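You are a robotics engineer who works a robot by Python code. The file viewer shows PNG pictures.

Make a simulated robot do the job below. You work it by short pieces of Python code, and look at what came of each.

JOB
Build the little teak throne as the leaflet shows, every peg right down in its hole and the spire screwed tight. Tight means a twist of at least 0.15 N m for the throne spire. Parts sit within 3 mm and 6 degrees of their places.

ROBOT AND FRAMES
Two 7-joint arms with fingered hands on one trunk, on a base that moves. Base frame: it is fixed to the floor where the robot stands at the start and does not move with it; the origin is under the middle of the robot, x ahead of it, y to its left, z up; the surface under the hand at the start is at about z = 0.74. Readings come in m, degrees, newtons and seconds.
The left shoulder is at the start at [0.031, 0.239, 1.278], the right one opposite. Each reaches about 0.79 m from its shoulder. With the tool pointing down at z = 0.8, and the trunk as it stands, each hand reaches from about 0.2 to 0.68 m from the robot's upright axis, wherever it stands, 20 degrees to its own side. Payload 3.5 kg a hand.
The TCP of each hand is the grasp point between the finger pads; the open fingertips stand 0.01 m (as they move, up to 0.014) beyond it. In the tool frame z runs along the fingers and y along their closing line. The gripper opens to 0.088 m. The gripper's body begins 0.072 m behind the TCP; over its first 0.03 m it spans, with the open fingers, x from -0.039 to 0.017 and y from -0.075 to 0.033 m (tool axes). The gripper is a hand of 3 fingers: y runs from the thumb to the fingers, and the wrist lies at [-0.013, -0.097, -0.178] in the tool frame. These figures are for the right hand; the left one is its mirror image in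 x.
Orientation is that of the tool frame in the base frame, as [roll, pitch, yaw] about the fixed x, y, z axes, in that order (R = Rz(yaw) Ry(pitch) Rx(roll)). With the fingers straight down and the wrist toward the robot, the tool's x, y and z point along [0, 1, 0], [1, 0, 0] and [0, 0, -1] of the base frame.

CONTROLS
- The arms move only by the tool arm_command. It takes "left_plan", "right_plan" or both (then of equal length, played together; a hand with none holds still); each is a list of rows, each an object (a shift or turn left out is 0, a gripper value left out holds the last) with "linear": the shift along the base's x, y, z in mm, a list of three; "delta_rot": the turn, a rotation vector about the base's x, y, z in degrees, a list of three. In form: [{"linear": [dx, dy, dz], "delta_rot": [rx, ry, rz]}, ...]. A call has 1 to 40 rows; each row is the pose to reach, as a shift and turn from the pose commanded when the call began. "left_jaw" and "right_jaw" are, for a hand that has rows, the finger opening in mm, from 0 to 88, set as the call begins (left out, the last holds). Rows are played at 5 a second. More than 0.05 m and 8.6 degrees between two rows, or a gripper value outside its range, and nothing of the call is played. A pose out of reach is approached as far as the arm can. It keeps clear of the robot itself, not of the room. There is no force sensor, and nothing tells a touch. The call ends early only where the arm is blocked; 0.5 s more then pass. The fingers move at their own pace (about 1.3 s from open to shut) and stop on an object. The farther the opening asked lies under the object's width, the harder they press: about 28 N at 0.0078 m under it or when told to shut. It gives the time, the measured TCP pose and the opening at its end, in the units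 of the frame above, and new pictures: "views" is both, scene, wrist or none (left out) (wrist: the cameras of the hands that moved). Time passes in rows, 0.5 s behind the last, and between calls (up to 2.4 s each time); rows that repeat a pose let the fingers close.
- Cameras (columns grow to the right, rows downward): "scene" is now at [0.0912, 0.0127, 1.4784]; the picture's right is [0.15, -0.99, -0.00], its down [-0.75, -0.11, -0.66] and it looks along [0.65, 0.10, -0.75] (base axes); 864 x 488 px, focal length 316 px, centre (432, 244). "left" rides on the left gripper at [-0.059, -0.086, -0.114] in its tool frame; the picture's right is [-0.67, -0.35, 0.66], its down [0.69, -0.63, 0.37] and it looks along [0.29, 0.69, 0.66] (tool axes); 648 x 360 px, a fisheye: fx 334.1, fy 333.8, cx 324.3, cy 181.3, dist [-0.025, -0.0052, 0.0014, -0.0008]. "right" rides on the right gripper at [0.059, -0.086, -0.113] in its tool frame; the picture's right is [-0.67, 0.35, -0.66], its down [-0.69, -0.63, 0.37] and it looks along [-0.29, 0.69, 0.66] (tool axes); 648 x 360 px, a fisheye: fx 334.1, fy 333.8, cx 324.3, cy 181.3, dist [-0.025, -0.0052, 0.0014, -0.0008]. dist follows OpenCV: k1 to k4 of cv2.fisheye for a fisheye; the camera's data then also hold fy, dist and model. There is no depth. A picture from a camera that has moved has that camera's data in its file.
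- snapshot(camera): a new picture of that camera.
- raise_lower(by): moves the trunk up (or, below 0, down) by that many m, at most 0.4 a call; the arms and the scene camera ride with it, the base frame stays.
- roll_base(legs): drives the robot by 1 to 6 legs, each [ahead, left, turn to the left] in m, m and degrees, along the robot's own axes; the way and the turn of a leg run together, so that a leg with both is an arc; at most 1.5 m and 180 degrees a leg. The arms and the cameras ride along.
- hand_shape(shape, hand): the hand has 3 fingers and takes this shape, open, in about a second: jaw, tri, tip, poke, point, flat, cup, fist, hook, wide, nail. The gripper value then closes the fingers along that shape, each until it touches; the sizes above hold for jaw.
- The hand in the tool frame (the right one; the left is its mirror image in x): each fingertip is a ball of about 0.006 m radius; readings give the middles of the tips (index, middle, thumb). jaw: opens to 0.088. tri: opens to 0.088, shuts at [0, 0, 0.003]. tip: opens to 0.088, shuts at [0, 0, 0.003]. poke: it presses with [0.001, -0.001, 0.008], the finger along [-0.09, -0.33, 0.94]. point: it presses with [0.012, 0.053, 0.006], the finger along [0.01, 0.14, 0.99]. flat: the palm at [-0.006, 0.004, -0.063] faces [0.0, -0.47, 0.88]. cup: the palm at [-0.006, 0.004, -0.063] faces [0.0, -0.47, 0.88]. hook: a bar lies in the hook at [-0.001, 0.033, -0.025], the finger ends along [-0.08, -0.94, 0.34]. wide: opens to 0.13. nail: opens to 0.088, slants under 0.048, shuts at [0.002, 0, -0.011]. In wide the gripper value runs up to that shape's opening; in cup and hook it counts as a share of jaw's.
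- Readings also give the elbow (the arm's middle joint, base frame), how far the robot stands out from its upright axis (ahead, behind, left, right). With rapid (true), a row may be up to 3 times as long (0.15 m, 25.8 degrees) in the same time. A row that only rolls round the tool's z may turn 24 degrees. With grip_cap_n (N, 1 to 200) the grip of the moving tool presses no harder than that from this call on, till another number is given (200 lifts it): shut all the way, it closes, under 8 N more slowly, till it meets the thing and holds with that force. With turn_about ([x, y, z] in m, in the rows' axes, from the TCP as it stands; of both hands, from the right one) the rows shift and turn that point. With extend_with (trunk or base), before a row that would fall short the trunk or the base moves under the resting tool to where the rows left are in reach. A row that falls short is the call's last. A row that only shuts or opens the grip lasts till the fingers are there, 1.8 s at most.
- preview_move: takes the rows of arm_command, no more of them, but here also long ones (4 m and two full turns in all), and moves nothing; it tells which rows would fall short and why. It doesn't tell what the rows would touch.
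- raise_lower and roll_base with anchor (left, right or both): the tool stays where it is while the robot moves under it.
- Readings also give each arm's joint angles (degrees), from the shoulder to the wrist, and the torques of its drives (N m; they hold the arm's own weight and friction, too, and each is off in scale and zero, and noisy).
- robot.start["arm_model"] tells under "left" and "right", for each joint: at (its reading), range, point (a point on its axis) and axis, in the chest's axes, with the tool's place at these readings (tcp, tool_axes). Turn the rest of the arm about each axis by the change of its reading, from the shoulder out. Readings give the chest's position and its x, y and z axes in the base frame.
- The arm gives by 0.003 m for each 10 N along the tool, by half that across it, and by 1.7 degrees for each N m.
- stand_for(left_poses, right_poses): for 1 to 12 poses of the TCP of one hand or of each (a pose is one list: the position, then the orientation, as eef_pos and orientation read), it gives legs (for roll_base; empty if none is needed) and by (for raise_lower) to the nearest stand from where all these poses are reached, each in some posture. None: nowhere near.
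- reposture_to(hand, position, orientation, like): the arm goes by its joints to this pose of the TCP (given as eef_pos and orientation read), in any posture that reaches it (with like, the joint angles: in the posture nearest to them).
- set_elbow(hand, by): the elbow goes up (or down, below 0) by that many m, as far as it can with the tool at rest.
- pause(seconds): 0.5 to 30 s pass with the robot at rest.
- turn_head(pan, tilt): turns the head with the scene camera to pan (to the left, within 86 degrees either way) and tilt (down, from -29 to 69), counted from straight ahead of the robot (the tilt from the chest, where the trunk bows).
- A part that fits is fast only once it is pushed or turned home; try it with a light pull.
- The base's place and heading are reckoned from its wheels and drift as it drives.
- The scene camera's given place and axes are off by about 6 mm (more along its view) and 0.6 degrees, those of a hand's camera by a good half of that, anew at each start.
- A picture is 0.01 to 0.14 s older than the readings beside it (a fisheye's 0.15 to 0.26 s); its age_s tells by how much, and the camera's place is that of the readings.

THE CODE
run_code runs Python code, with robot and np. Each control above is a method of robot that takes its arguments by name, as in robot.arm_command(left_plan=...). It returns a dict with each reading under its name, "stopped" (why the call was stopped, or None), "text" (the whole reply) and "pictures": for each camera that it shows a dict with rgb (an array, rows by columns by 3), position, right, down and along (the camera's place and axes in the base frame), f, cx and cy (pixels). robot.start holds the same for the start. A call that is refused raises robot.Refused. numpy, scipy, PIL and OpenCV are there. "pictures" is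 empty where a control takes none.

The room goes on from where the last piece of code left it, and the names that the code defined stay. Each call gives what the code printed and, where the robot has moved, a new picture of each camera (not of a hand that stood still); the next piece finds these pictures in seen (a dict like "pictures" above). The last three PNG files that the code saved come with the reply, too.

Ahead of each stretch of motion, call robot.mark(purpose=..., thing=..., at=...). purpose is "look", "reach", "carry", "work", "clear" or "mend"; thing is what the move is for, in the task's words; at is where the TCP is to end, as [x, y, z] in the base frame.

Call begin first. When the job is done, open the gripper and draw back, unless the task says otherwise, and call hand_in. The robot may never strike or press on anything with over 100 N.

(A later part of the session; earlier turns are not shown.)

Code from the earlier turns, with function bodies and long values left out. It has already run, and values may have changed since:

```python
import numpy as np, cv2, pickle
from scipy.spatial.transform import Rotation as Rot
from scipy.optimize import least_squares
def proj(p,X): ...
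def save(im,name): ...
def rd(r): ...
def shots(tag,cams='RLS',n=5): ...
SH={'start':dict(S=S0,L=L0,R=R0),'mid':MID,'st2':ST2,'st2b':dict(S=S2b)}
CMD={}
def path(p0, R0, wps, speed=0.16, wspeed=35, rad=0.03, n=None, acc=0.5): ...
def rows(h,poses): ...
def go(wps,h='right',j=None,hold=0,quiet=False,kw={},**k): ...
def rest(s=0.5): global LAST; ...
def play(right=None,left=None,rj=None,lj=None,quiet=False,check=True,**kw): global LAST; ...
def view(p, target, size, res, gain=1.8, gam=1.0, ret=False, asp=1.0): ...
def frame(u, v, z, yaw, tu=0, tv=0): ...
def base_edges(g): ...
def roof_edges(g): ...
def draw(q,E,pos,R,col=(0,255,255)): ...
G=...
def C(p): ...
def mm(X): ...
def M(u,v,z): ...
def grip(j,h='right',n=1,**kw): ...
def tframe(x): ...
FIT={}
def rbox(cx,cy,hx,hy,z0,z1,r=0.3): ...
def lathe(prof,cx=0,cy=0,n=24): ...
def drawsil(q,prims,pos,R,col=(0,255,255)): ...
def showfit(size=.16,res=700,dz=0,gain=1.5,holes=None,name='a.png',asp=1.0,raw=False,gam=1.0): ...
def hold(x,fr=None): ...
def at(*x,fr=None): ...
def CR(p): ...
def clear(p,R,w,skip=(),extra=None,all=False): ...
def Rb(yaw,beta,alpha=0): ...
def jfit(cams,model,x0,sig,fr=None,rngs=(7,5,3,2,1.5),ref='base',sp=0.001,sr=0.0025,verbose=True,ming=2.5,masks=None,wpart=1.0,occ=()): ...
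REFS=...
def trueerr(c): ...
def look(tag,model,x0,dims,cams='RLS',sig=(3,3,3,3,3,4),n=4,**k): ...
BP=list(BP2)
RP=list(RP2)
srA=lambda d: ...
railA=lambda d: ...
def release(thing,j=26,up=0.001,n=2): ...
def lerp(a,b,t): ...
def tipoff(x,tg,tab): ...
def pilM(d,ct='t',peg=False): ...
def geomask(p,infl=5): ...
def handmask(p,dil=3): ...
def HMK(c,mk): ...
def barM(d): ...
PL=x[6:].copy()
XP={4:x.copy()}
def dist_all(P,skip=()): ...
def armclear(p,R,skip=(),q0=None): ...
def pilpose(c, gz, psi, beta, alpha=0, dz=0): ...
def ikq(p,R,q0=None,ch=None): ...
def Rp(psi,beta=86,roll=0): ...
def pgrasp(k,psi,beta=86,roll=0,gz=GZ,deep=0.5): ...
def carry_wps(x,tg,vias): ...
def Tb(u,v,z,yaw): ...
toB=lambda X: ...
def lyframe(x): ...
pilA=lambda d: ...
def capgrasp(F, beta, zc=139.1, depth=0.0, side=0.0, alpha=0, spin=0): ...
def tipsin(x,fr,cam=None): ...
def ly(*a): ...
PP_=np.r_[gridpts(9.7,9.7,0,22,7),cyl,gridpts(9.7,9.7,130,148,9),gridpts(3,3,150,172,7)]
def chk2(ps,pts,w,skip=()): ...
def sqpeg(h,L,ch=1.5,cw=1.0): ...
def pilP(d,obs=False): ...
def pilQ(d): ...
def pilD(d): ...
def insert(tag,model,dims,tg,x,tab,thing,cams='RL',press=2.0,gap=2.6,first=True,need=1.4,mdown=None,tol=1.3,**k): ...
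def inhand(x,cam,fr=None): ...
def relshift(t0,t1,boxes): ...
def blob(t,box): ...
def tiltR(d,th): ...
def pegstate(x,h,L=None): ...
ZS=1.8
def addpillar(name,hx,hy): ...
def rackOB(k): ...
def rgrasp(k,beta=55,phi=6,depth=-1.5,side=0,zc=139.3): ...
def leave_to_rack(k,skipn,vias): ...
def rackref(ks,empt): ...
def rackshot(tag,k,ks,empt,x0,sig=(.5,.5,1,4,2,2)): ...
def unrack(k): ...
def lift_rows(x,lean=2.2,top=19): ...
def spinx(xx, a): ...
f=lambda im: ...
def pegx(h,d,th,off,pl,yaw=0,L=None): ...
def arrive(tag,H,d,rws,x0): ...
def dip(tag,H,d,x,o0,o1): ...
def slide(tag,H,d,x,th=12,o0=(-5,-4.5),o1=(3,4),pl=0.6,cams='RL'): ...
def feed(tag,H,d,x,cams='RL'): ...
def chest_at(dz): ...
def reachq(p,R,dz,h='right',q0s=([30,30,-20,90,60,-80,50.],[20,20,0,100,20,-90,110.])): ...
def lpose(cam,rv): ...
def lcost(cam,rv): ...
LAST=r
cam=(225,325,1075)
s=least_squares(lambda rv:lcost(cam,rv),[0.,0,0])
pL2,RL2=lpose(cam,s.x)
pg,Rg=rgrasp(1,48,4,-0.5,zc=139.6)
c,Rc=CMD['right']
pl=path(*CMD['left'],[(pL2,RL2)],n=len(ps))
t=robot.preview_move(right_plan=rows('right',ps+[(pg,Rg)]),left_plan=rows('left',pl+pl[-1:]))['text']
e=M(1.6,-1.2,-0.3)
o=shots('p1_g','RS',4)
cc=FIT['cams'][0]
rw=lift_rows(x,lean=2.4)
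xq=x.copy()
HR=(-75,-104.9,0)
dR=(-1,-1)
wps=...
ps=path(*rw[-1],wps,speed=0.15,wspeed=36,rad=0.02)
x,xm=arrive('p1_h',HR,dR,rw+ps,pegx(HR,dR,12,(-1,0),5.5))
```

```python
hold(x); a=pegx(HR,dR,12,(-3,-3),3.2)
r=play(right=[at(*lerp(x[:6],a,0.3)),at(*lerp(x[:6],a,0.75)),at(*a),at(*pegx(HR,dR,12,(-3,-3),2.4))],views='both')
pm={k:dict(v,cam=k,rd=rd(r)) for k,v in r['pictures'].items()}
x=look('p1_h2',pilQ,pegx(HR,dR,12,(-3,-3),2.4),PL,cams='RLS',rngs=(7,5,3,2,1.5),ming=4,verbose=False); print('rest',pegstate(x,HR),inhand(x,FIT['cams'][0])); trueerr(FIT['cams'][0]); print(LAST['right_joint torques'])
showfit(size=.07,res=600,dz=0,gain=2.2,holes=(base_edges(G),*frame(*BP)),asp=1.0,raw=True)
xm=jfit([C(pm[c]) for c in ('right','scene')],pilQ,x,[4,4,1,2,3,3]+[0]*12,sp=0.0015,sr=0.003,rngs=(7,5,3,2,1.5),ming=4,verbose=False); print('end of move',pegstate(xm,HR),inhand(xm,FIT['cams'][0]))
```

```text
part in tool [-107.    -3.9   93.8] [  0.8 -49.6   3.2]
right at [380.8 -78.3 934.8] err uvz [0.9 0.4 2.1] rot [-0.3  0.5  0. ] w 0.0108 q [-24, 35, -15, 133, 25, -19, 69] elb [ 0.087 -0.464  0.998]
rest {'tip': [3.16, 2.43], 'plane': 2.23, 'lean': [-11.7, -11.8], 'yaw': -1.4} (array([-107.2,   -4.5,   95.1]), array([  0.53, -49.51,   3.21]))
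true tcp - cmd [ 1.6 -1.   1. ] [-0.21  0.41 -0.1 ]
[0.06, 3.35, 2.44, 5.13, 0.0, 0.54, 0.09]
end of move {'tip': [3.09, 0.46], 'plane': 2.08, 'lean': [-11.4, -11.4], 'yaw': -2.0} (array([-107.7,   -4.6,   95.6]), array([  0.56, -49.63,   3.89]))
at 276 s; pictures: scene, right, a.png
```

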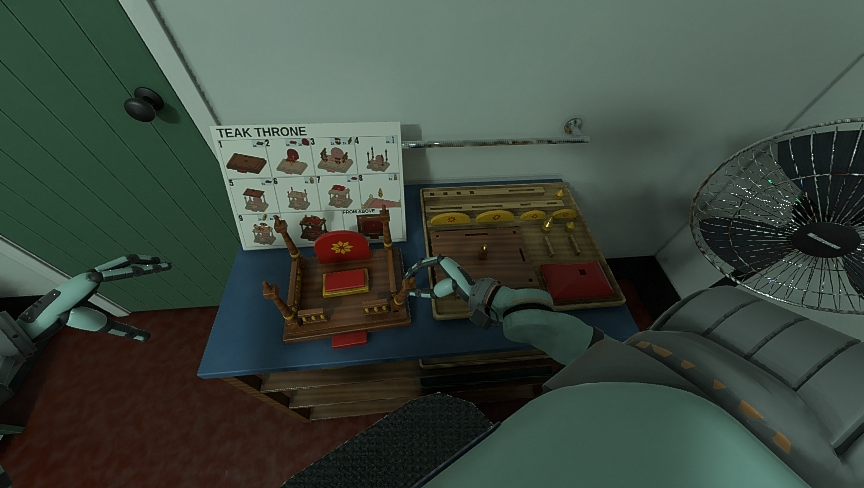

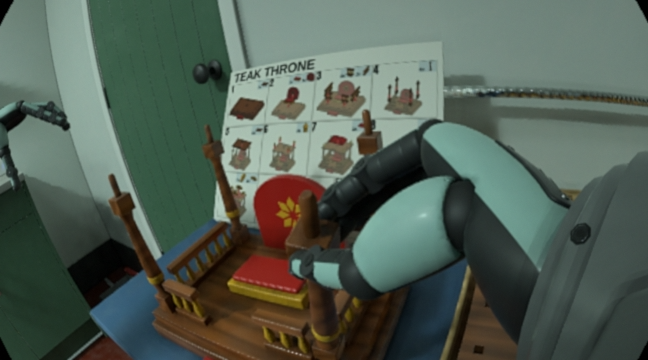

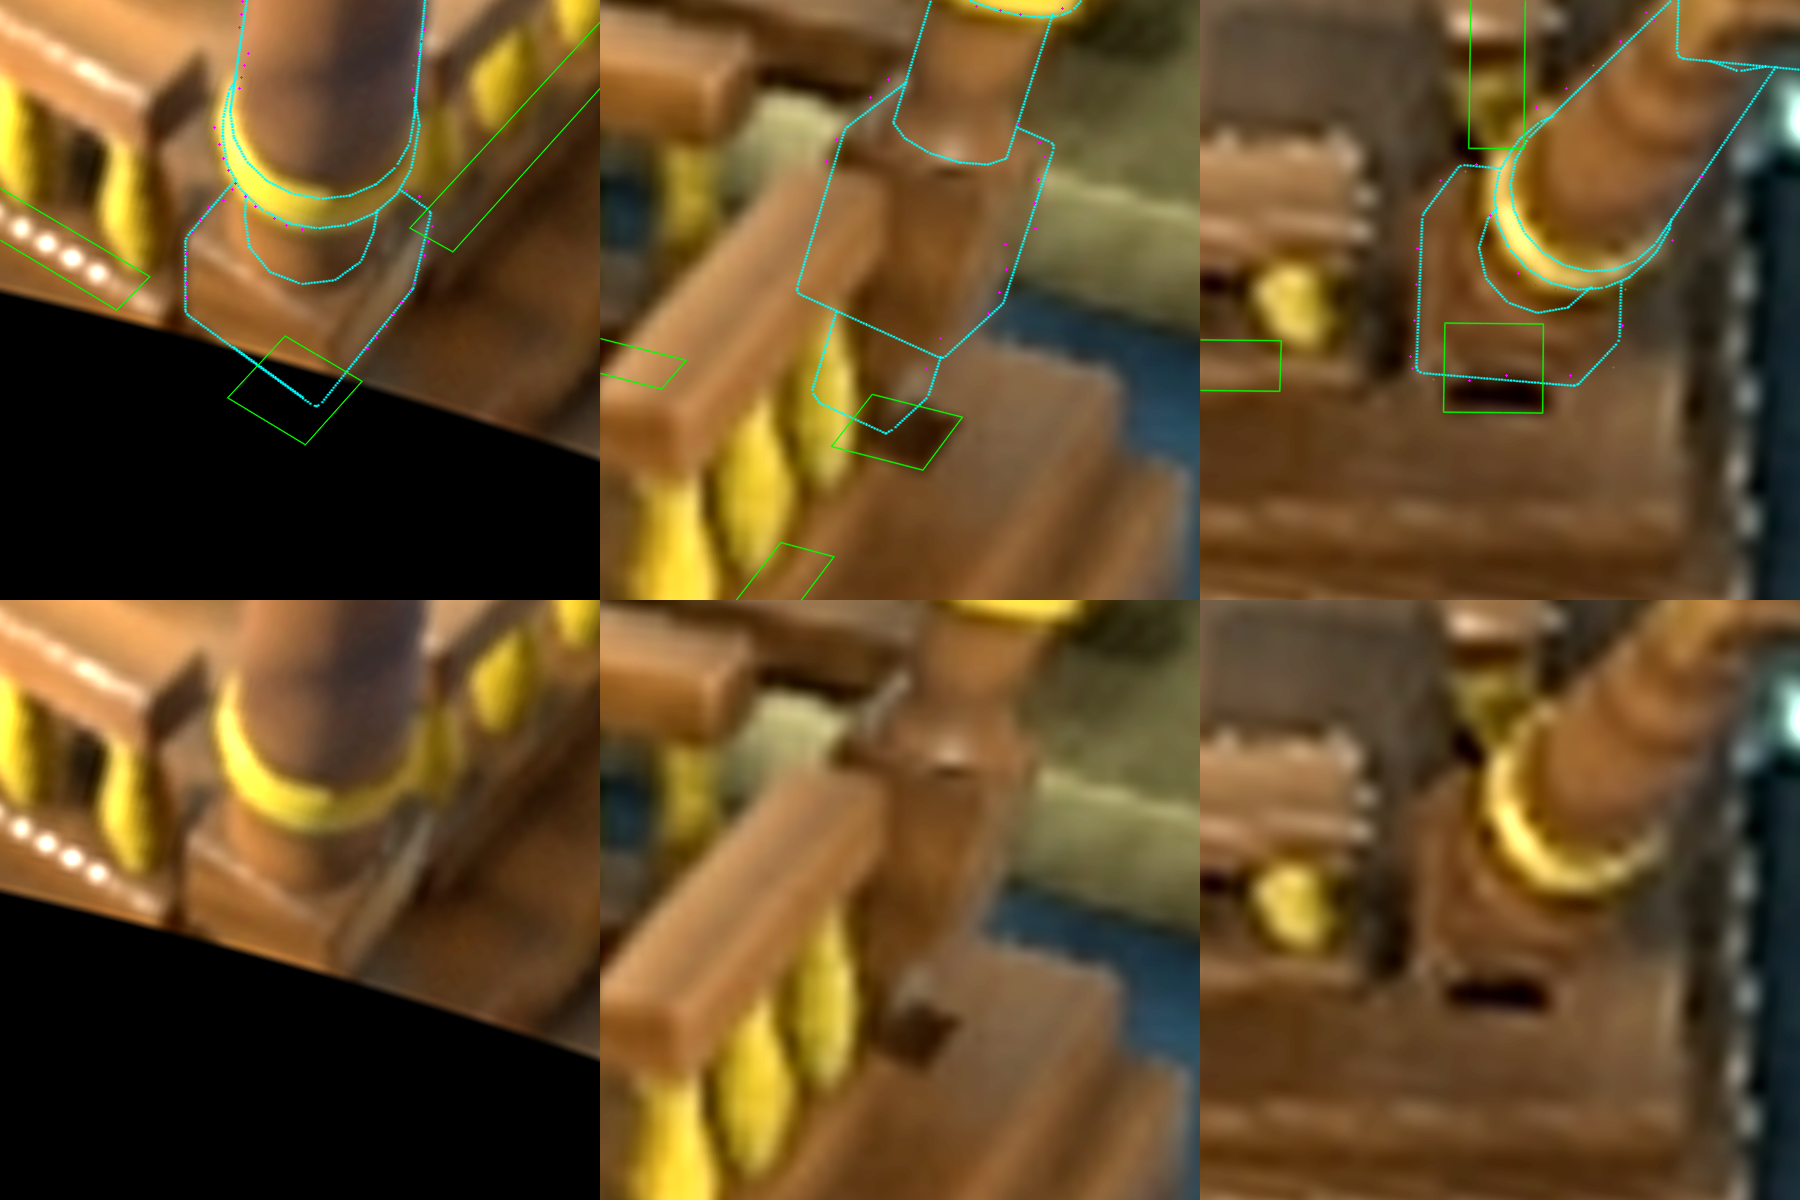

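```python
hold(x)
seq=[(12,(-2.8,-2.3),1.5),(12,(-1.6,-1.0),0.8),(12,(0.3,0.8),0.6),(12,(2,2.2),0.5)]
play(right=[at(*pegx(HR,dR,*s)) for s in seq])
x=look('p1_t',pilQ,pegx(HR,dR,12.5,0.5,0.6),PL,cams='RLS',rngs=(6,4,3,2,1.5),ming=4,verbose=False); s=pegstate(x,HR); print(s,inhand(x,FIT['cams'][0])); trueerr(FIT['cams'][0]); print(LAST['right_joint torques'])
if max(np.abs(np.array(s['tip'])+0.3))<1.0 and s['plane']<1.5:
    x=feed('p1_d',HR,dR,x,cams='RLS')
showfit(size=.07,res=600,dz=0,gain=2.2,holes=(base_edges(G),*frame(*BP)),asp=1.0,raw=True)
```

```text
part in tool [-107.5   -3.8   93.4] [  0.9 -49.7   3.5]
right at [375.8 -85.5 929. ] err uvz [ 1.3 -1.7  0.3] rot [-0.3  0.2 -0.2] w 0.0108 q [-26, 36, -15, 132, 24, -17, 68] elb [ 0.079 -0.466  1.001]
{'tip': [-1.22, 0.2], 'plane': -0.97, 'lean': [-12.0, -12.7], 'yaw': -2.2} (array([-105.7,   -4.2,   97.4]), array([  0.27, -48.47,   4.02]))
true tcp - cmd [ 1.7 -1.  -0. ] [-0.4   0.25 -0.26]
[-0.31, 3.61, 2.46, 5.21, 0.04, 0.57, 0.12]
part in tool [-107.3   -3.2   95.8] [  0.4 -48.9   4.3]
right at [408.7 -47.5 925.1] err uvz [ 1.7 -0.1  2.1] rot [-0.3 -0.1  0. ] w 0.0108 q [-9, 35, -17, 134, 36, -56, 85] elb [ 0.168 -0.429  0.973]
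[-75.88, -105.34, 2.39, 1.37, -0.31, 0.26] (array([-105.7,   -5.4,   96. ]), array([  0.98, -48.92,   3.16]))
true tcp - cmd [ 1.9 -0.7  0.8] [-0.29  0.18  0.1 ]
[1.53, 4.27, 2.01, 3.48, -0.04, 0.08, -0.03]
at 280 s; pictures: scene, right, a.png
```

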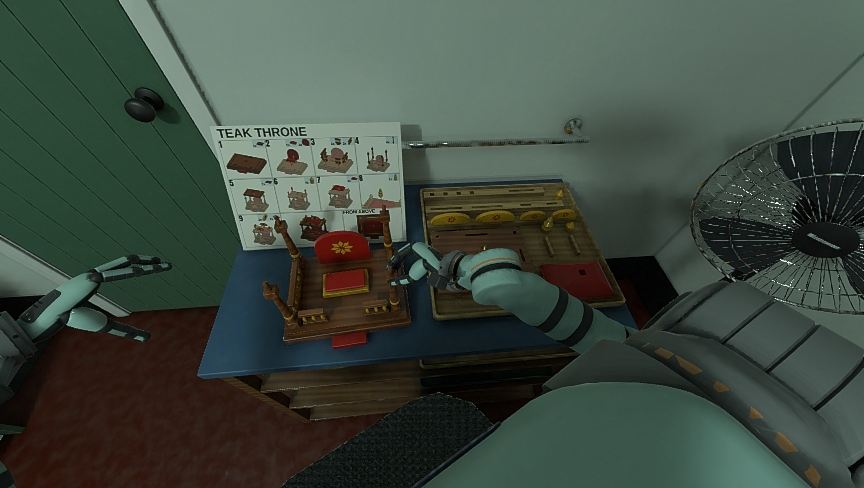

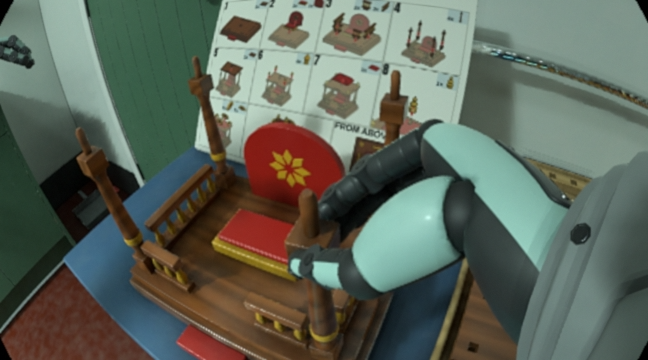

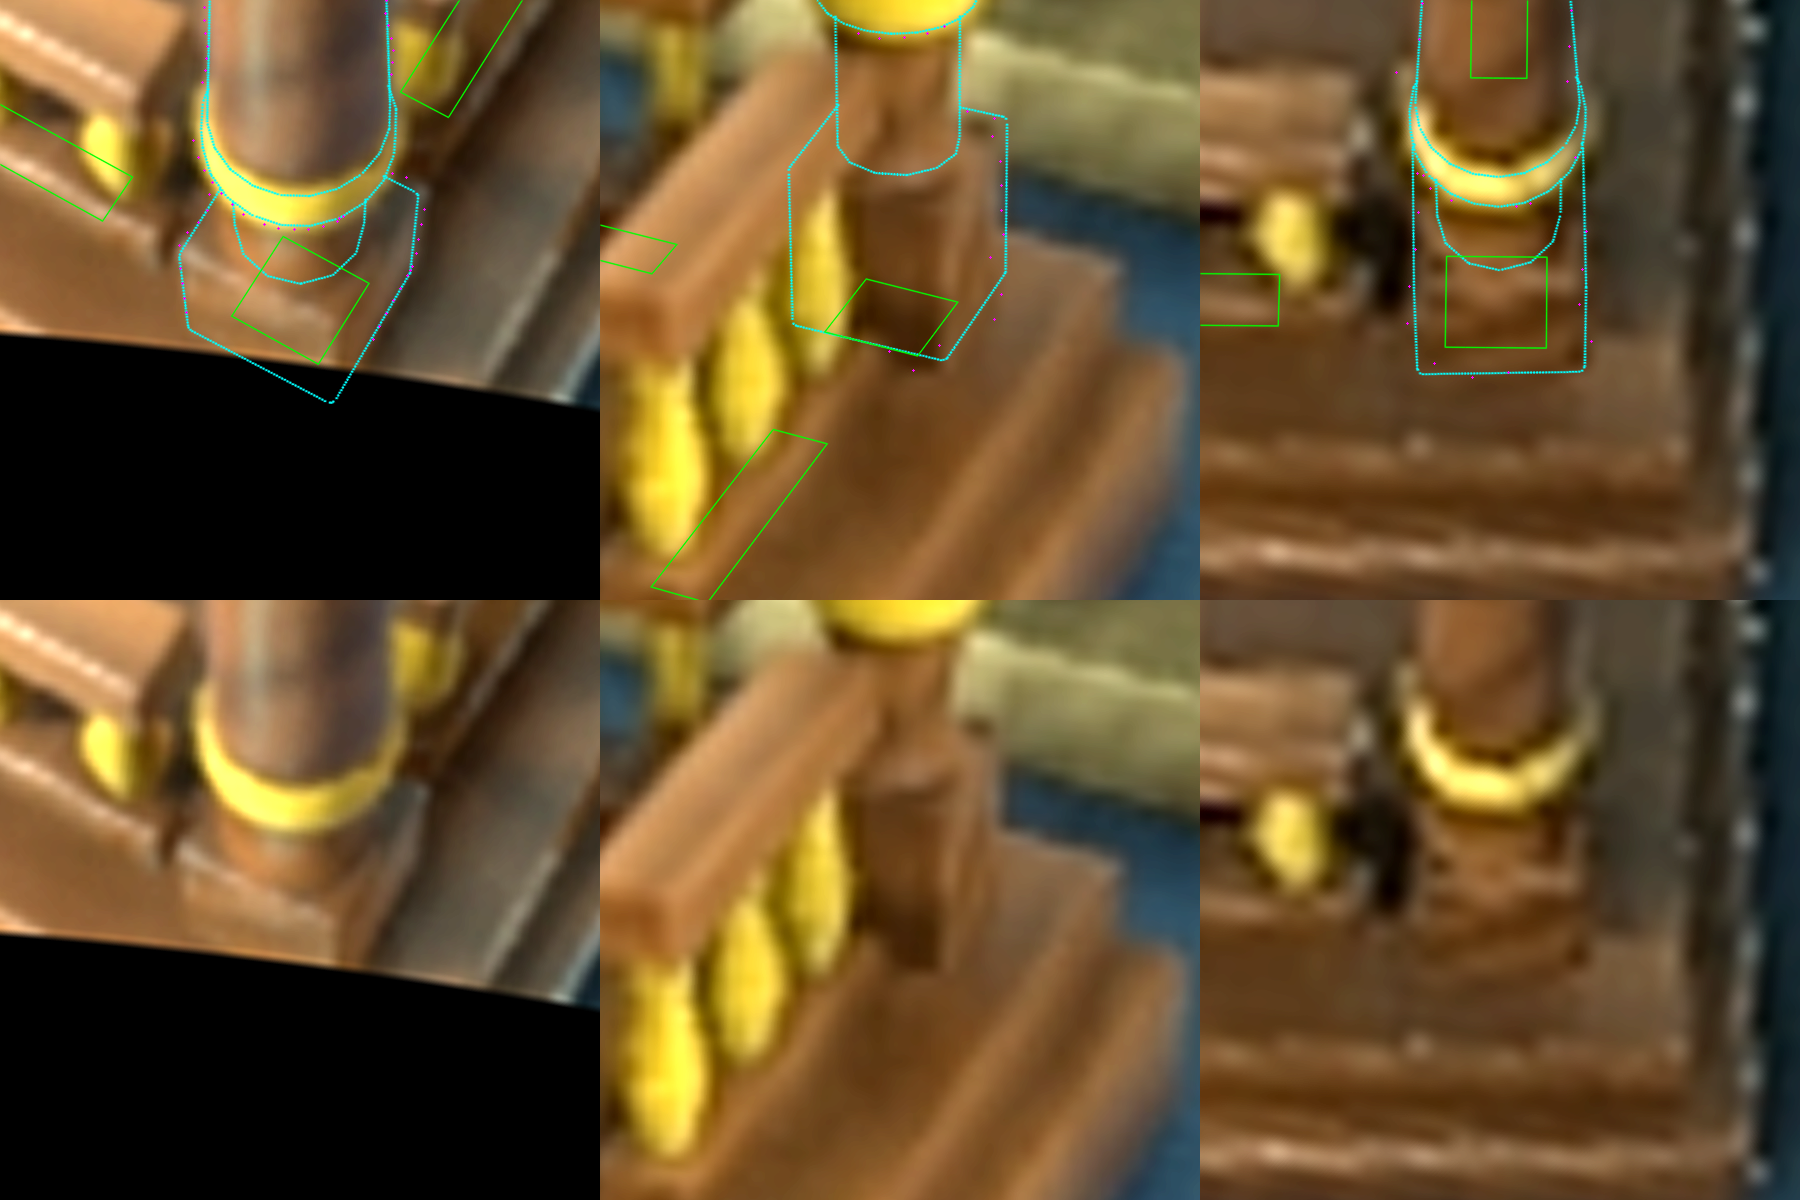

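```python
addpillar('FR',-75,-104.9)
print(RP)
def roofM(d):
    hx,hy,t,hp,zp,rs,zs=d[:7]
    return [(rbox(0,0,hx,hy,-t,0,0.8),'a'),(rbox(0,0,hp,hp,0.01,zp,0.6),'a',lambda X:X[:,2]>2),(lathe([(rs,zp),(rs,zs-1),(rs-1,zs)],n=14),'a',lambda X:X[:,2]>zp+1.5)]
def rframe(x):
    p,R=frame(*RP); return p+R@np.array(x[:3])/1000, R@Rot.from_euler('z',x[3],degrees=True).as_matrix()@Rot.from_euler('xy',x[4:6],degrees=True).as_matrix()
cand=[]
for t,oo in SH.items():
    for k,c in oo.items():
        if k=='R' and 'rd' in c:
            X=rframe([0,0,25,0,0,0])[0]; dd=X-c['position']; D=np.linalg.norm(dd)
            if dd@c['along']/D>0.5:
                q=proj(c,X)
                if 20<q[0]<630 and 20<q[1]<340 and handmask(c)[int(q[1]),int(q[0])]: cand.append((round(D,3),t,q.round().tolist()))
print(sorted(cand)[:12])
```

```text
[np.float64(0.5342348477087888), np.float64(-0.2690660977376117), np.float64(0.7676403860110688), np.float64(-1.3759452125261973), np.float64(-0.6494444173443596), np.float64(0.03760297308109407)]
[(np.float64(0.199), 'w2', [140.0, 325.0]), (np.float64(0.412), 'sr1_d', [488.0, 313.0]), (np.float64(0.413), 'sr1_i2', [484.0, 312.0]), (np.float64(0.416), 'sr1_h2', [478.0, 312.0]), (np.float64(0.417), 'sr1_i', [481.0, 306.0]), (np.float64(0.418), 'sr1_h', [471.0, 328.0]), (np.float64(0.456), 'mid', [233.0, 245.0]), (np.float64(0.484), 'start', [154.0, 120.0])]
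at 280 s; pictures: none, as the robot has not moved
```

```python
cams=[C(SH['w2']['R']),C(SH['p1_h2']['L']),C(SH['p2_h']['S']),C(SH['p4_h2']['L'])]
RD=np.array([91.5,121.5,8,8,35,3,53.])
xr=jfit(cams,roofM,np.r_[0,0,0,0,0,0,RD],[0,0,0,0,0,0,2,2,2,2,4,1,3],fr=rframe,ref='roof',sp=0.0015,sr=0.003,rngs=(6,4,3,2,1.5),ming=3)
showfit(size=.09,res=480,dz=25,gain=2,holes=(roof_edges(G),*frame(*RP)),asp=1.1,raw=True)
showfit(size=.32,res=480,dz=0,gain=2,holes=(roof_edges(G),*frame(*RP)),asp=0.9,name='b.png')
```

```text
fit [0.0, 0.0, 0.0, 0.0, 0.0, 0.0, 92.26, 122.4, 6.9, 7.5, 31.38, 3.58, 51.99] 
 sd [0.0, 0.0, 0.0, 0.0, 0.0, 0.0, 0.09, 0.11, 0.37, 0.11, 0.94, 0.15, 0.9]
   right [-0.1  0.7 -0.1 -1.1  0.5 -4.9] (246, 0.12) [(125, 0.1)]
   left [-0.2  0.8 -0.6 -0.3  1.1 -2.9] (119, 0.26) [(56, 0.31)]
   scene [-0.5  1.2 -2.7  0.9  0.5 -0.6] (177, 0.37) [(74, 0.12)]
   left [-0.1 -1.5  0.1 -0.3  0.4 -2.3] (140, 0.23) [(27, 0.47)]
at 280 s; pictures: a.png, b.png
```

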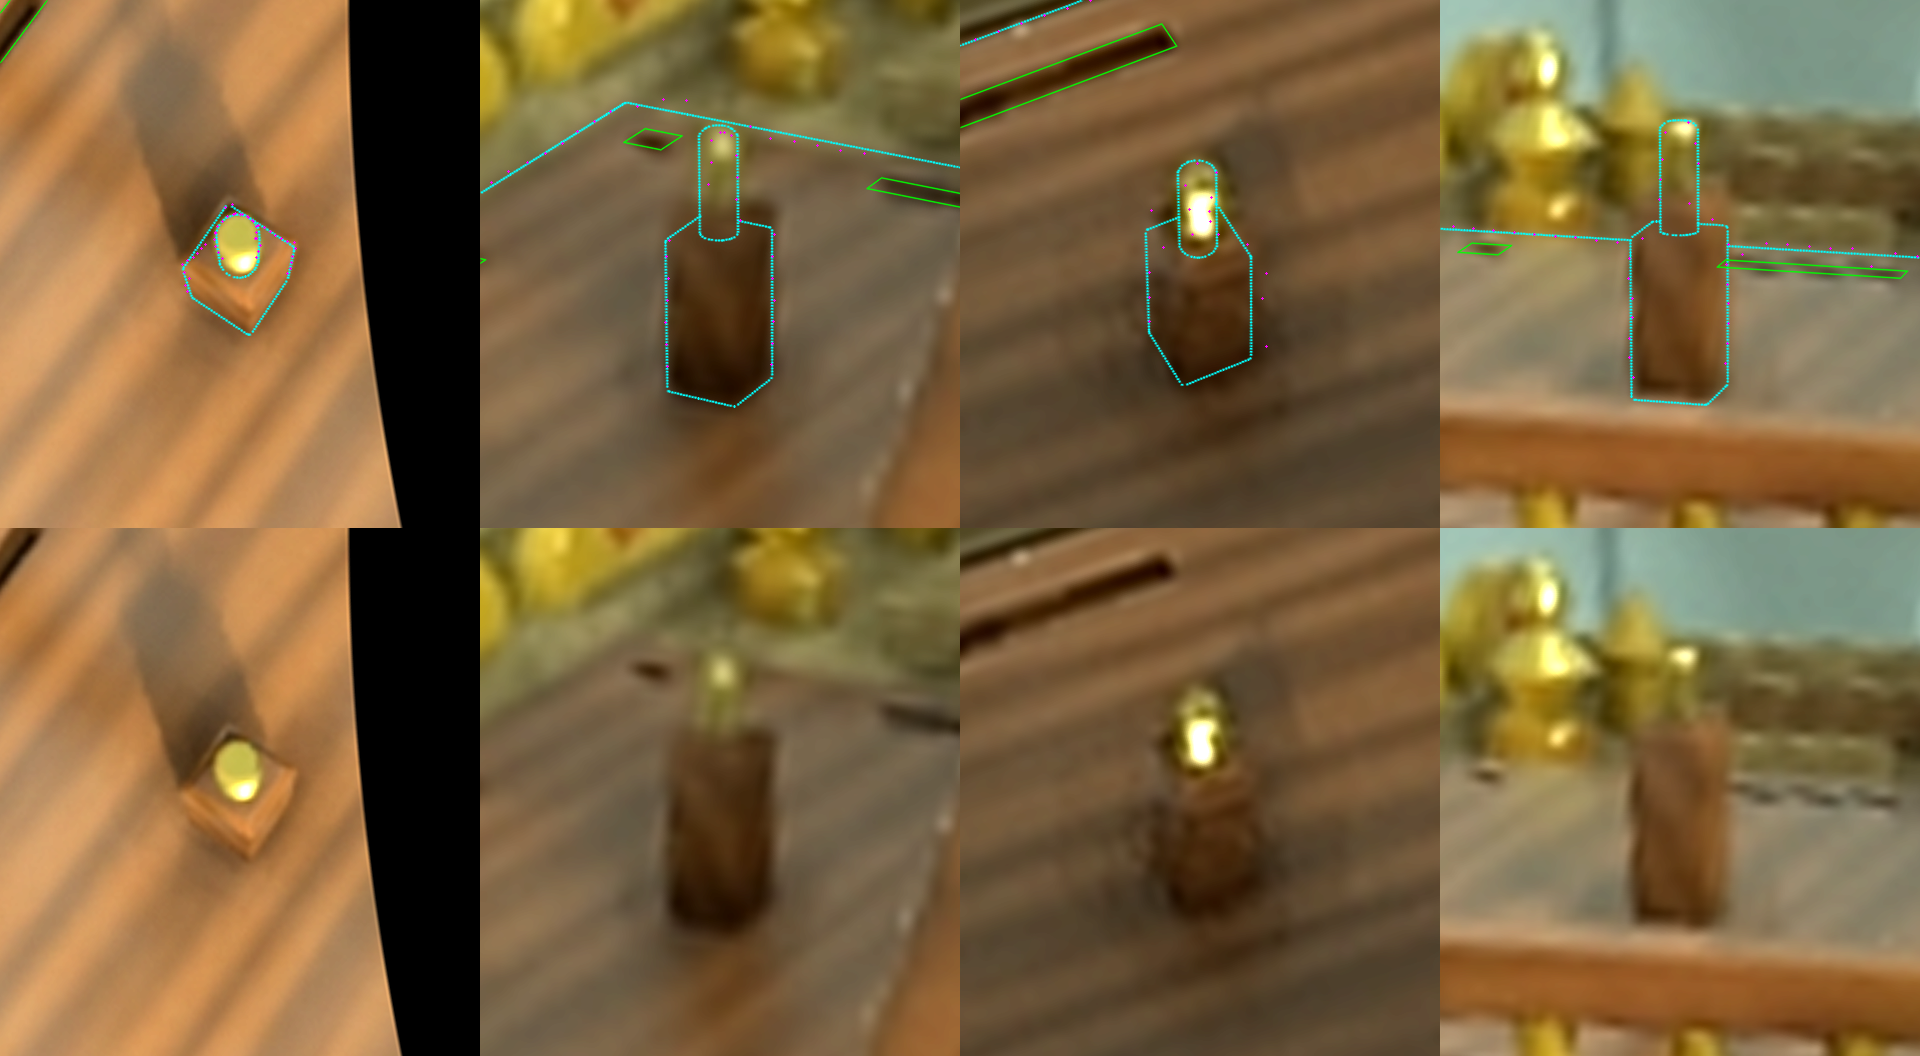

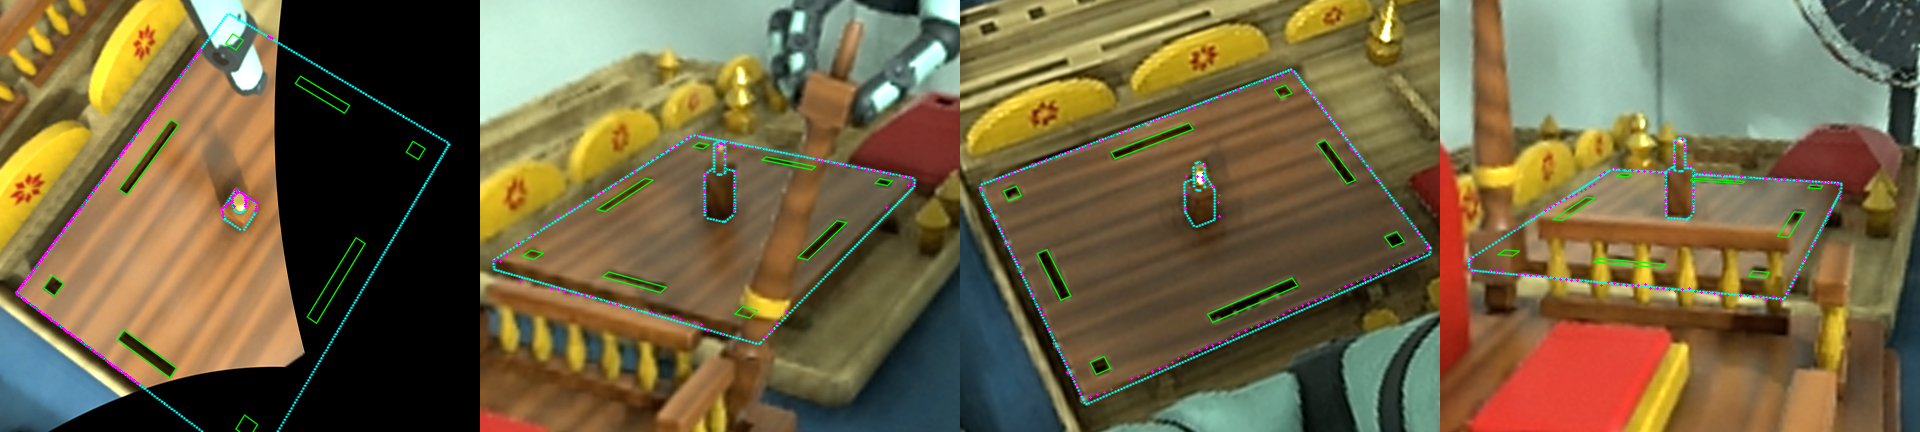

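```python
RD=np.array([92.25,122.35,8,7.8,37.5,3.7,52.])
pg,Rg=capgrasp(rframe([0,0,0,0,0,0]),55,zc=25); c,Rc=CMD['right']
wps=[(c-Rc[:,2]*0.035,Rc),(M(470,-190,915),Rb(0,52)),(M(528,-300,852),Rg),(pg-Rg[:,2]*0.03,Rg)]
wps=[(c-Rc[:,2]*0.035,Rc),(M(470,-200,910),Rb(0,52)),(pg-Rg[:,2]*0.055+[0,0,0.012],Rg),(pg-Rg[:,2]*0.028,Rg)]
ps=path(c,Rc,wps,speed=0.16,wspeed=38,rad=0.025); print([(round(a,1),b) for a,b in (clear(p,R,27) for p,R in ps)],len(ps))
print(armclear(pg,Rg,q0=LAST['right_joint angles']))
t=robot.preview_move(right_plan=rows('right',ps+[(pg,Rg)]))['text']; print(t[:200])
if 'short' not in t:
    release('pillar',j=27,up=0.001,n=2)
    robot.mark(purpose="reach",thing="roof",at=pg.tolist())
    go(wps,speed=0.16,wspeed=38,rad=0.025)
    rest(); o=shots('r_pre','RLS',4)
    xr=jfit([C(o[k]) for k in 'RLS'],roofM,np.r_[0,0,0,0,0,0,RD],[0,0,0,0,0,0,.3,.3,2,1,2,1,2],fr=rframe,ref='roof',sp=0.0015,sr=0.003,rngs=(5,3,2,1.5),ming=3); e=trueerr(FIT['cams'][0])
    showfit(size=.09,res=600,dz=25,gain=2,holes=(roof_edges(G),*frame(*RP)),asp=0.9,raw=True)
```

```text
[(np.float64(1.4), 'PFR'), (np.float64(16.8), 'PFR'), (np.float64(43.7), 'PFR'), (np.float64(71.5), 'PFR'), (np.float64(99.6), 'PFR'), (np.float64(104.2), 'stud'), (np.float64(79.5), 'stud'), (np.float64(54.9), 'stud'), (np.float64(34.8), 'stud'), (np.float64(23.3), 'stud'), (np.float64(25.2), 'stud'), (np.float64(14.1), 'stud'), (np.float64(9.3), 'stud')] 13
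(np.float64(0.0), 61, 82, 49, 'dome')
every row is in reach
right fingertips at the last pose, as now bent (base frame): [[0.608, -0.032, 0.798], [0.612, -0.041, 0.786], [0.585, -0.045, 0.795]]
right at [ 533.9 -291.4  813.8] err uvz [0.2 1.8 1.6] rot [-0.4  0.3  0. ] w 0.0292 q [5, 77, -52, 85, 42, 28, 78] elb [ 0.272 -0.514  1.137]
fit [0.0, 0.0, 0.0, 0.0, 0.0, 0.0, 91.87, 123.55, 2.81, 7.4, 36.06, 3.66, 51.03] 
 sd [0.0, 0.0, 0.0, 0.0, 0.0, 0.0, 0.11, 0.14, 0.48, 0.06, 0.29, 0.11, 0.31]
   right [-2.3 -0.7  0.7 -1.1 10.6 -7.3] (262, 0.19) [(121, 0.46)]
   left [ 0.5 -0.8 -1.2  2.2  1.4 -0.3] (131, 0.45) [(52, 0.37)]
   scene [-0.3  0.2 -1.8 -0.3  0.4 -2.3] (142, 0.18) [(62, 0.16)]
true tcp - cmd [0.6 1.4 0.1] [-1.03  0.09 -0.04]
at 285 s; pictures: scene, right, a.png
```

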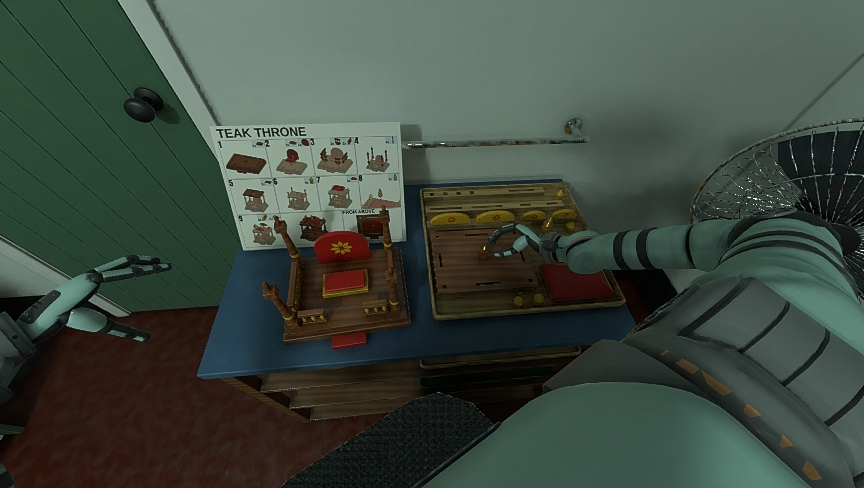

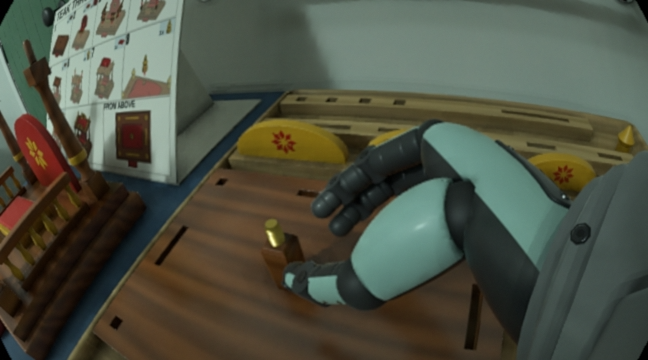

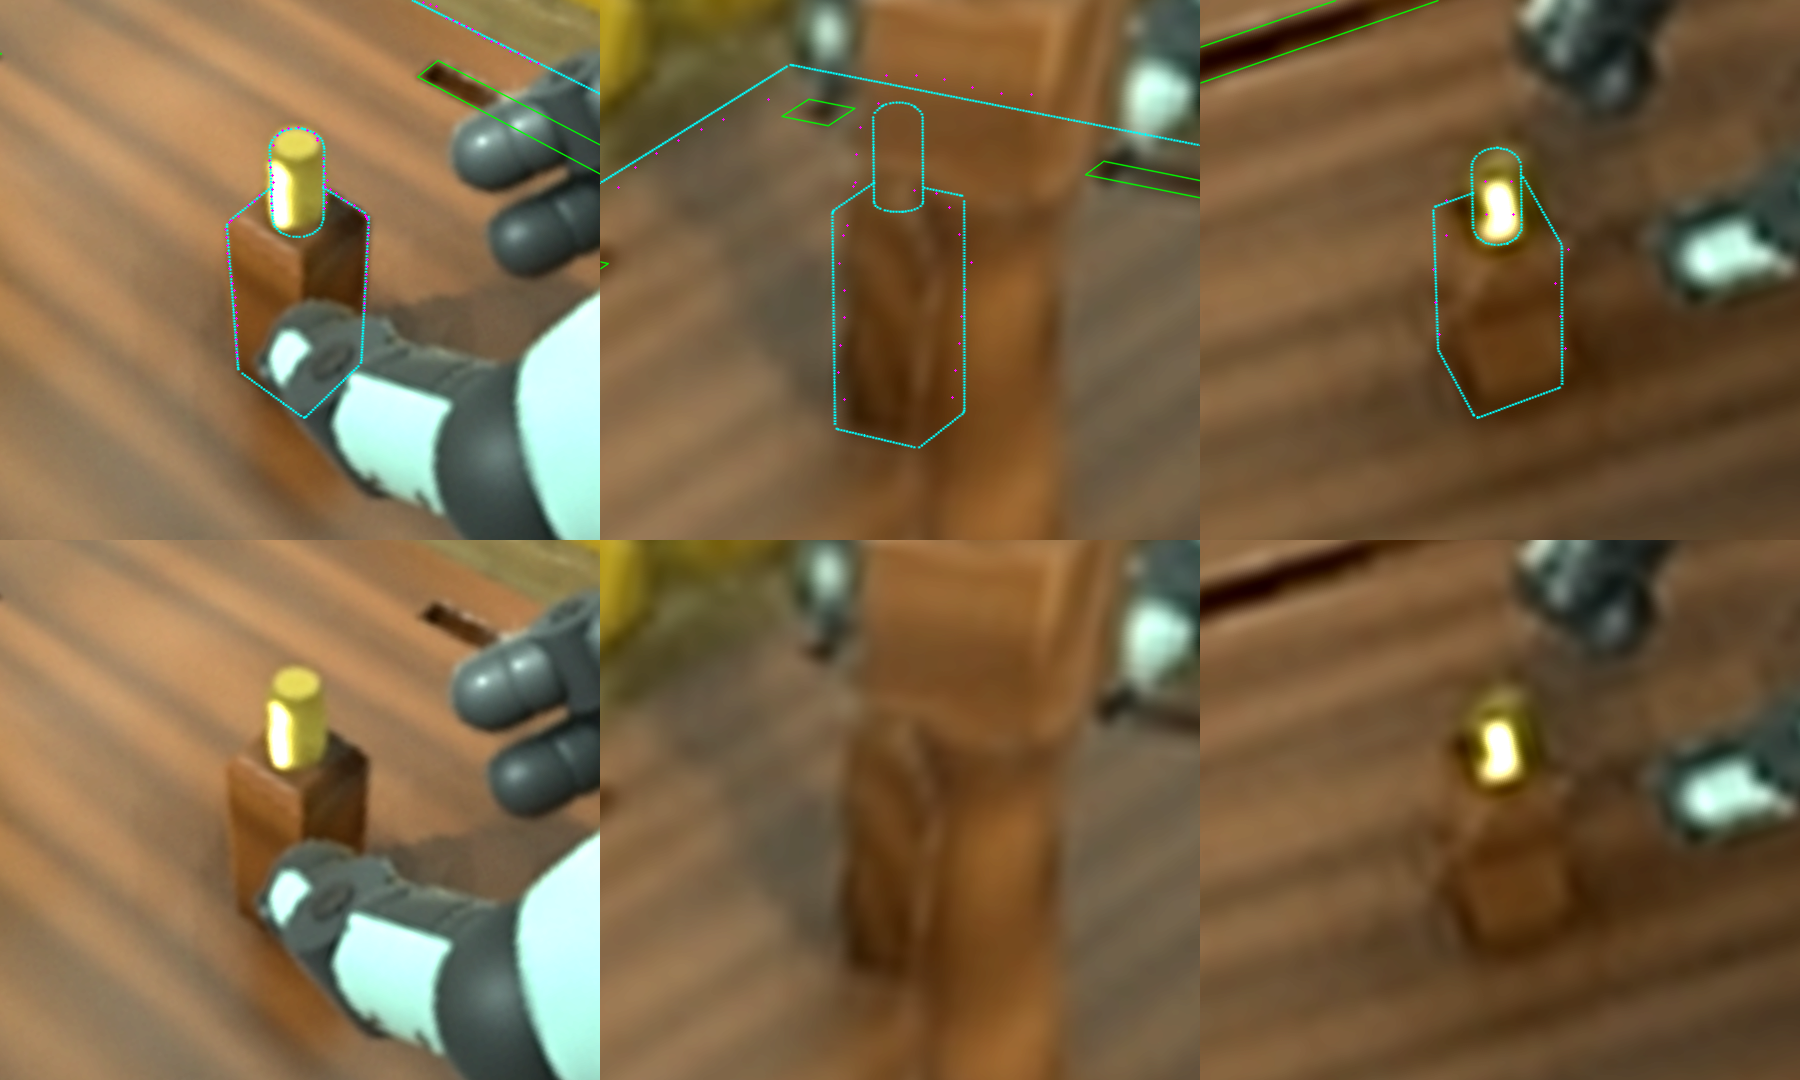

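```python
RD=np.array([92.2,122.4,8,7.5,36,3.66,51.])
pg,Rg=capgrasp(rframe([0,0,0,0,0.65,0]),55,zc=24.5)
e=M(-0.2,1.2,0.3)
robot.mark(purpose="reach",thing="roof",at=pg.tolist())
go([(pg-e,Rg)],speed=0.05)
grip(0,grip_cap_n=200)
rest(); o=shots('r_g','RLS',4)
xr=jfit([C(o[k]) for k in 'RS'],roofM,np.r_[0,0,0,0,0,0,RD],[0]*6+[0,0,1,0,0,0,0],fr=rframe,ref='roof',sp=0.0015,sr=0.003,rngs=(5,3,2,1.5),ming=3); e=trueerr(FIT['cams'][0]); tipsin(xr,rframe,FIT['cams'][0])
showfit(size=.12,res=700,dz=25,gain=2,holes=(roof_edges(G),*frame(*RP)),asp=0.9)
hold([0,0,0,0,0.65,0],rframe); print(LAST['right_joint torques'])
```

```text
right at [ 535.8 -270.8  797. ] err uvz [1.4 1.1 1.9] rot [-0.4  0.2  0.1] w 0.0292 q [6, 73, -52, 83, 42, 26, 77] elb [ 0.272 -0.506  1.113]
right at [ 535.7 -270.5  797.4] err uvz [1.3 1.4 2.3] rot [-0.4  0.2  0.1] w 0.0096 q [6, 73, -52, 83, 43, 26, 77] elb [ 0.272 -0.506  1.113]
fit [0.0, 0.0, 0.0, 0.0, 0.0, 0.0, 92.2, 122.4, 6.15, 7.5, 36.0, 3.66, 51.0] 
 sd [0.0, 0.0, 0.0, 0.0, 0.0, 0.0, 0.0, 0.0, 0.73, 0.0, 0.0, 0.0, 0.0]
   right [-3.6  1.8  3.8  2.9 18.5 -2.7] (235, 0.35) [(36, 0.97)]
   scene [-0.5  0.8 -0.9  0.8 -0.1  5.2] (127, 0.5) [(57, 0.28)]
true tcp - cmd [ 2.9  2.5 -1.3] [-1.06 -0.2  -0.45]
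tips in part frame [[13.6, 4.5, 27.8], [14.0, -3.9, 16.0], [-7.3, 1.5, 24.9]]
part in tool [-20.8  -0.2  18.1] [ -0. -55.  -0.]
[3.58, 10.65, 3.83, 0.2, 0.13, 0.27, 0.09]
at 289 s; pictures: scene, right, a.png
```

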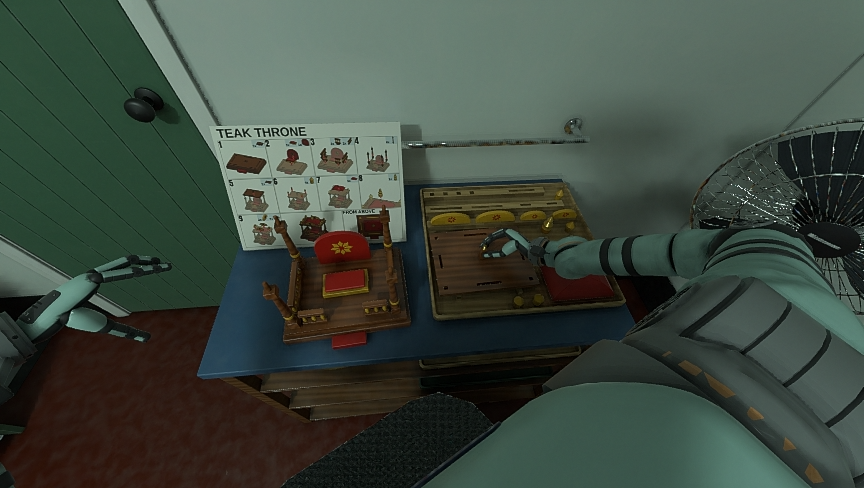

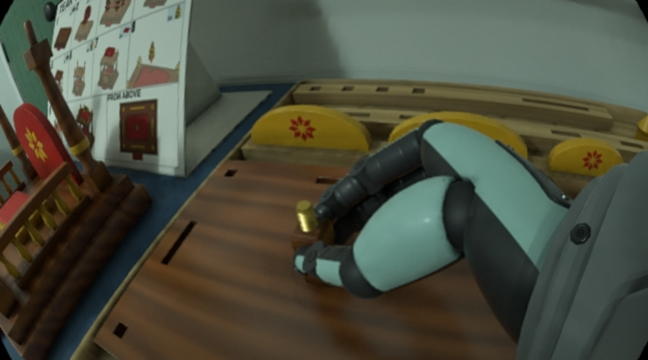

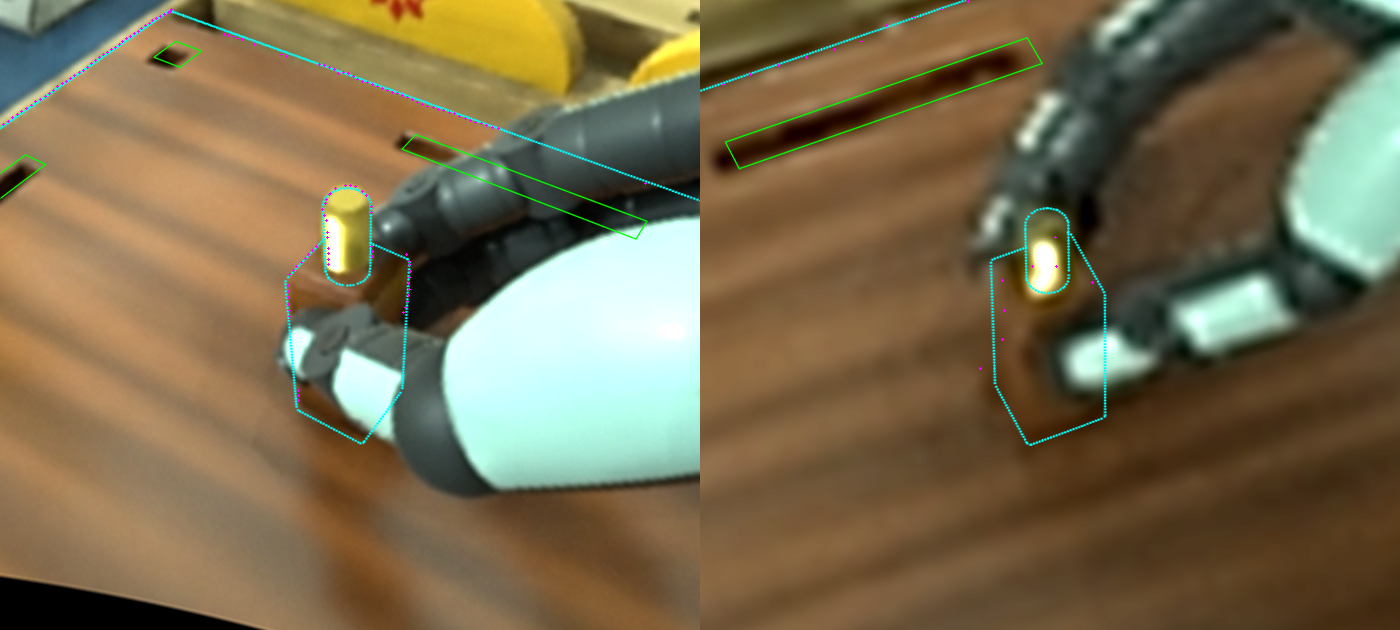

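```python
def flat(cx,cy,hx,hy,z=0.25):
    return np.array([[cx+a*hx,cy+b*hy,zz] for a in(-1,1) for b in(-1,1) for zz in(z,z+0.02)])/1000
def roofH(d):
    g=G; out=roofM(d)
    for sx in(-1,1):
        for sy in(-1,1): out.append((flat(sx*75,sy*104.9,g['rph']*1e3,g['rph']*1e3),'k'))
        out.append((flat(sx*75,0,g['rw']*1e3,g['rfl']*1e3),'k')); out.append((flat(0,sx*104.9,g['rsl']*1e3,g['rw']*1e3),'k'))
    return out
robot.mark(purpose="carry",thing="roof",at=at(0,0,158,0)[0].tolist())
c,Rc=CMD['right']; go([(c+[0,0,0.04],Rc)],speed=0.06)
rest(); o=shots('r_up','RLS',4); print(LAST['right_joint torques'])
xr=jfit([C(o[k]) for k in 'RLS'],roofH,np.r_[0,0,40,0,0.65,0,RD],[4,4,3,3,3,3,0.3,0.3,2,0,0,0,0],fr=rframe,ref='base',sp=0.0015,sr=0.003,rngs=(10,7,5,3,2,1.5),ming=3); e=trueerr(FIT['cams'][0]); tipsin(xr,rframe,FIT['cams'][0]); print(inhand(xr,FIT['cams'][0],rframe))
showfit(size=.36,res=640,dz=0,gain=2,asp=0.9)
```

```text
right at [ 535.1 -273.8  835.3] err uvz [ 0.7 -1.8  0.2] rot [-0.6  0.1  0.1] w 0.0089 q [3, 79, -47, 91, 48, 22, 76] elb [ 0.27  -0.521  1.141]
[5.12, 11.07, 5.23, 0.98, 0.1, 1.04, 0.22]
fit [1.05, -1.78, 38.52, 1.19, 0.06, 1.66, 92.43, 122.59, 9.32, 7.5, 36.0, 3.66, 51.0] 
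 sd [0.27, 0.27, 0.33, 0.08, 0.08, 0.08, 0.14, 0.13, 0.3, 0.0, 0.0, 0.0, 0.0]
   right [ 0.5  1.9  0.6  2.2 -0.4  0.7] (365, 0.21) [(19, 0.55), (545, 0.3)]
   left [-0.2  0.4  0.1  1.4  0.9 -1.2] (195, 0.21) [(131, 0.09), (873, 0.25)]
   scene [ 0.1 -0.3  0.2 -0.4  0.1 -0.4] (223, 0.19) [(107, 0.17), (537, 0.23)]
true tcp - cmd [ 1.4 -0.7  0.5] [-0.26  0.15  0.09]
tips in part frame [[10.2, 2.4, 31.4], [10.8, -5.9, 19.5], [-10.7, -0.3, 28.0]]
(array([-22.8,  -0.5,  18.8]), array([  1.92, -55.33,  -0.28]))
at 290 s; pictures: scene, right, a.png
```

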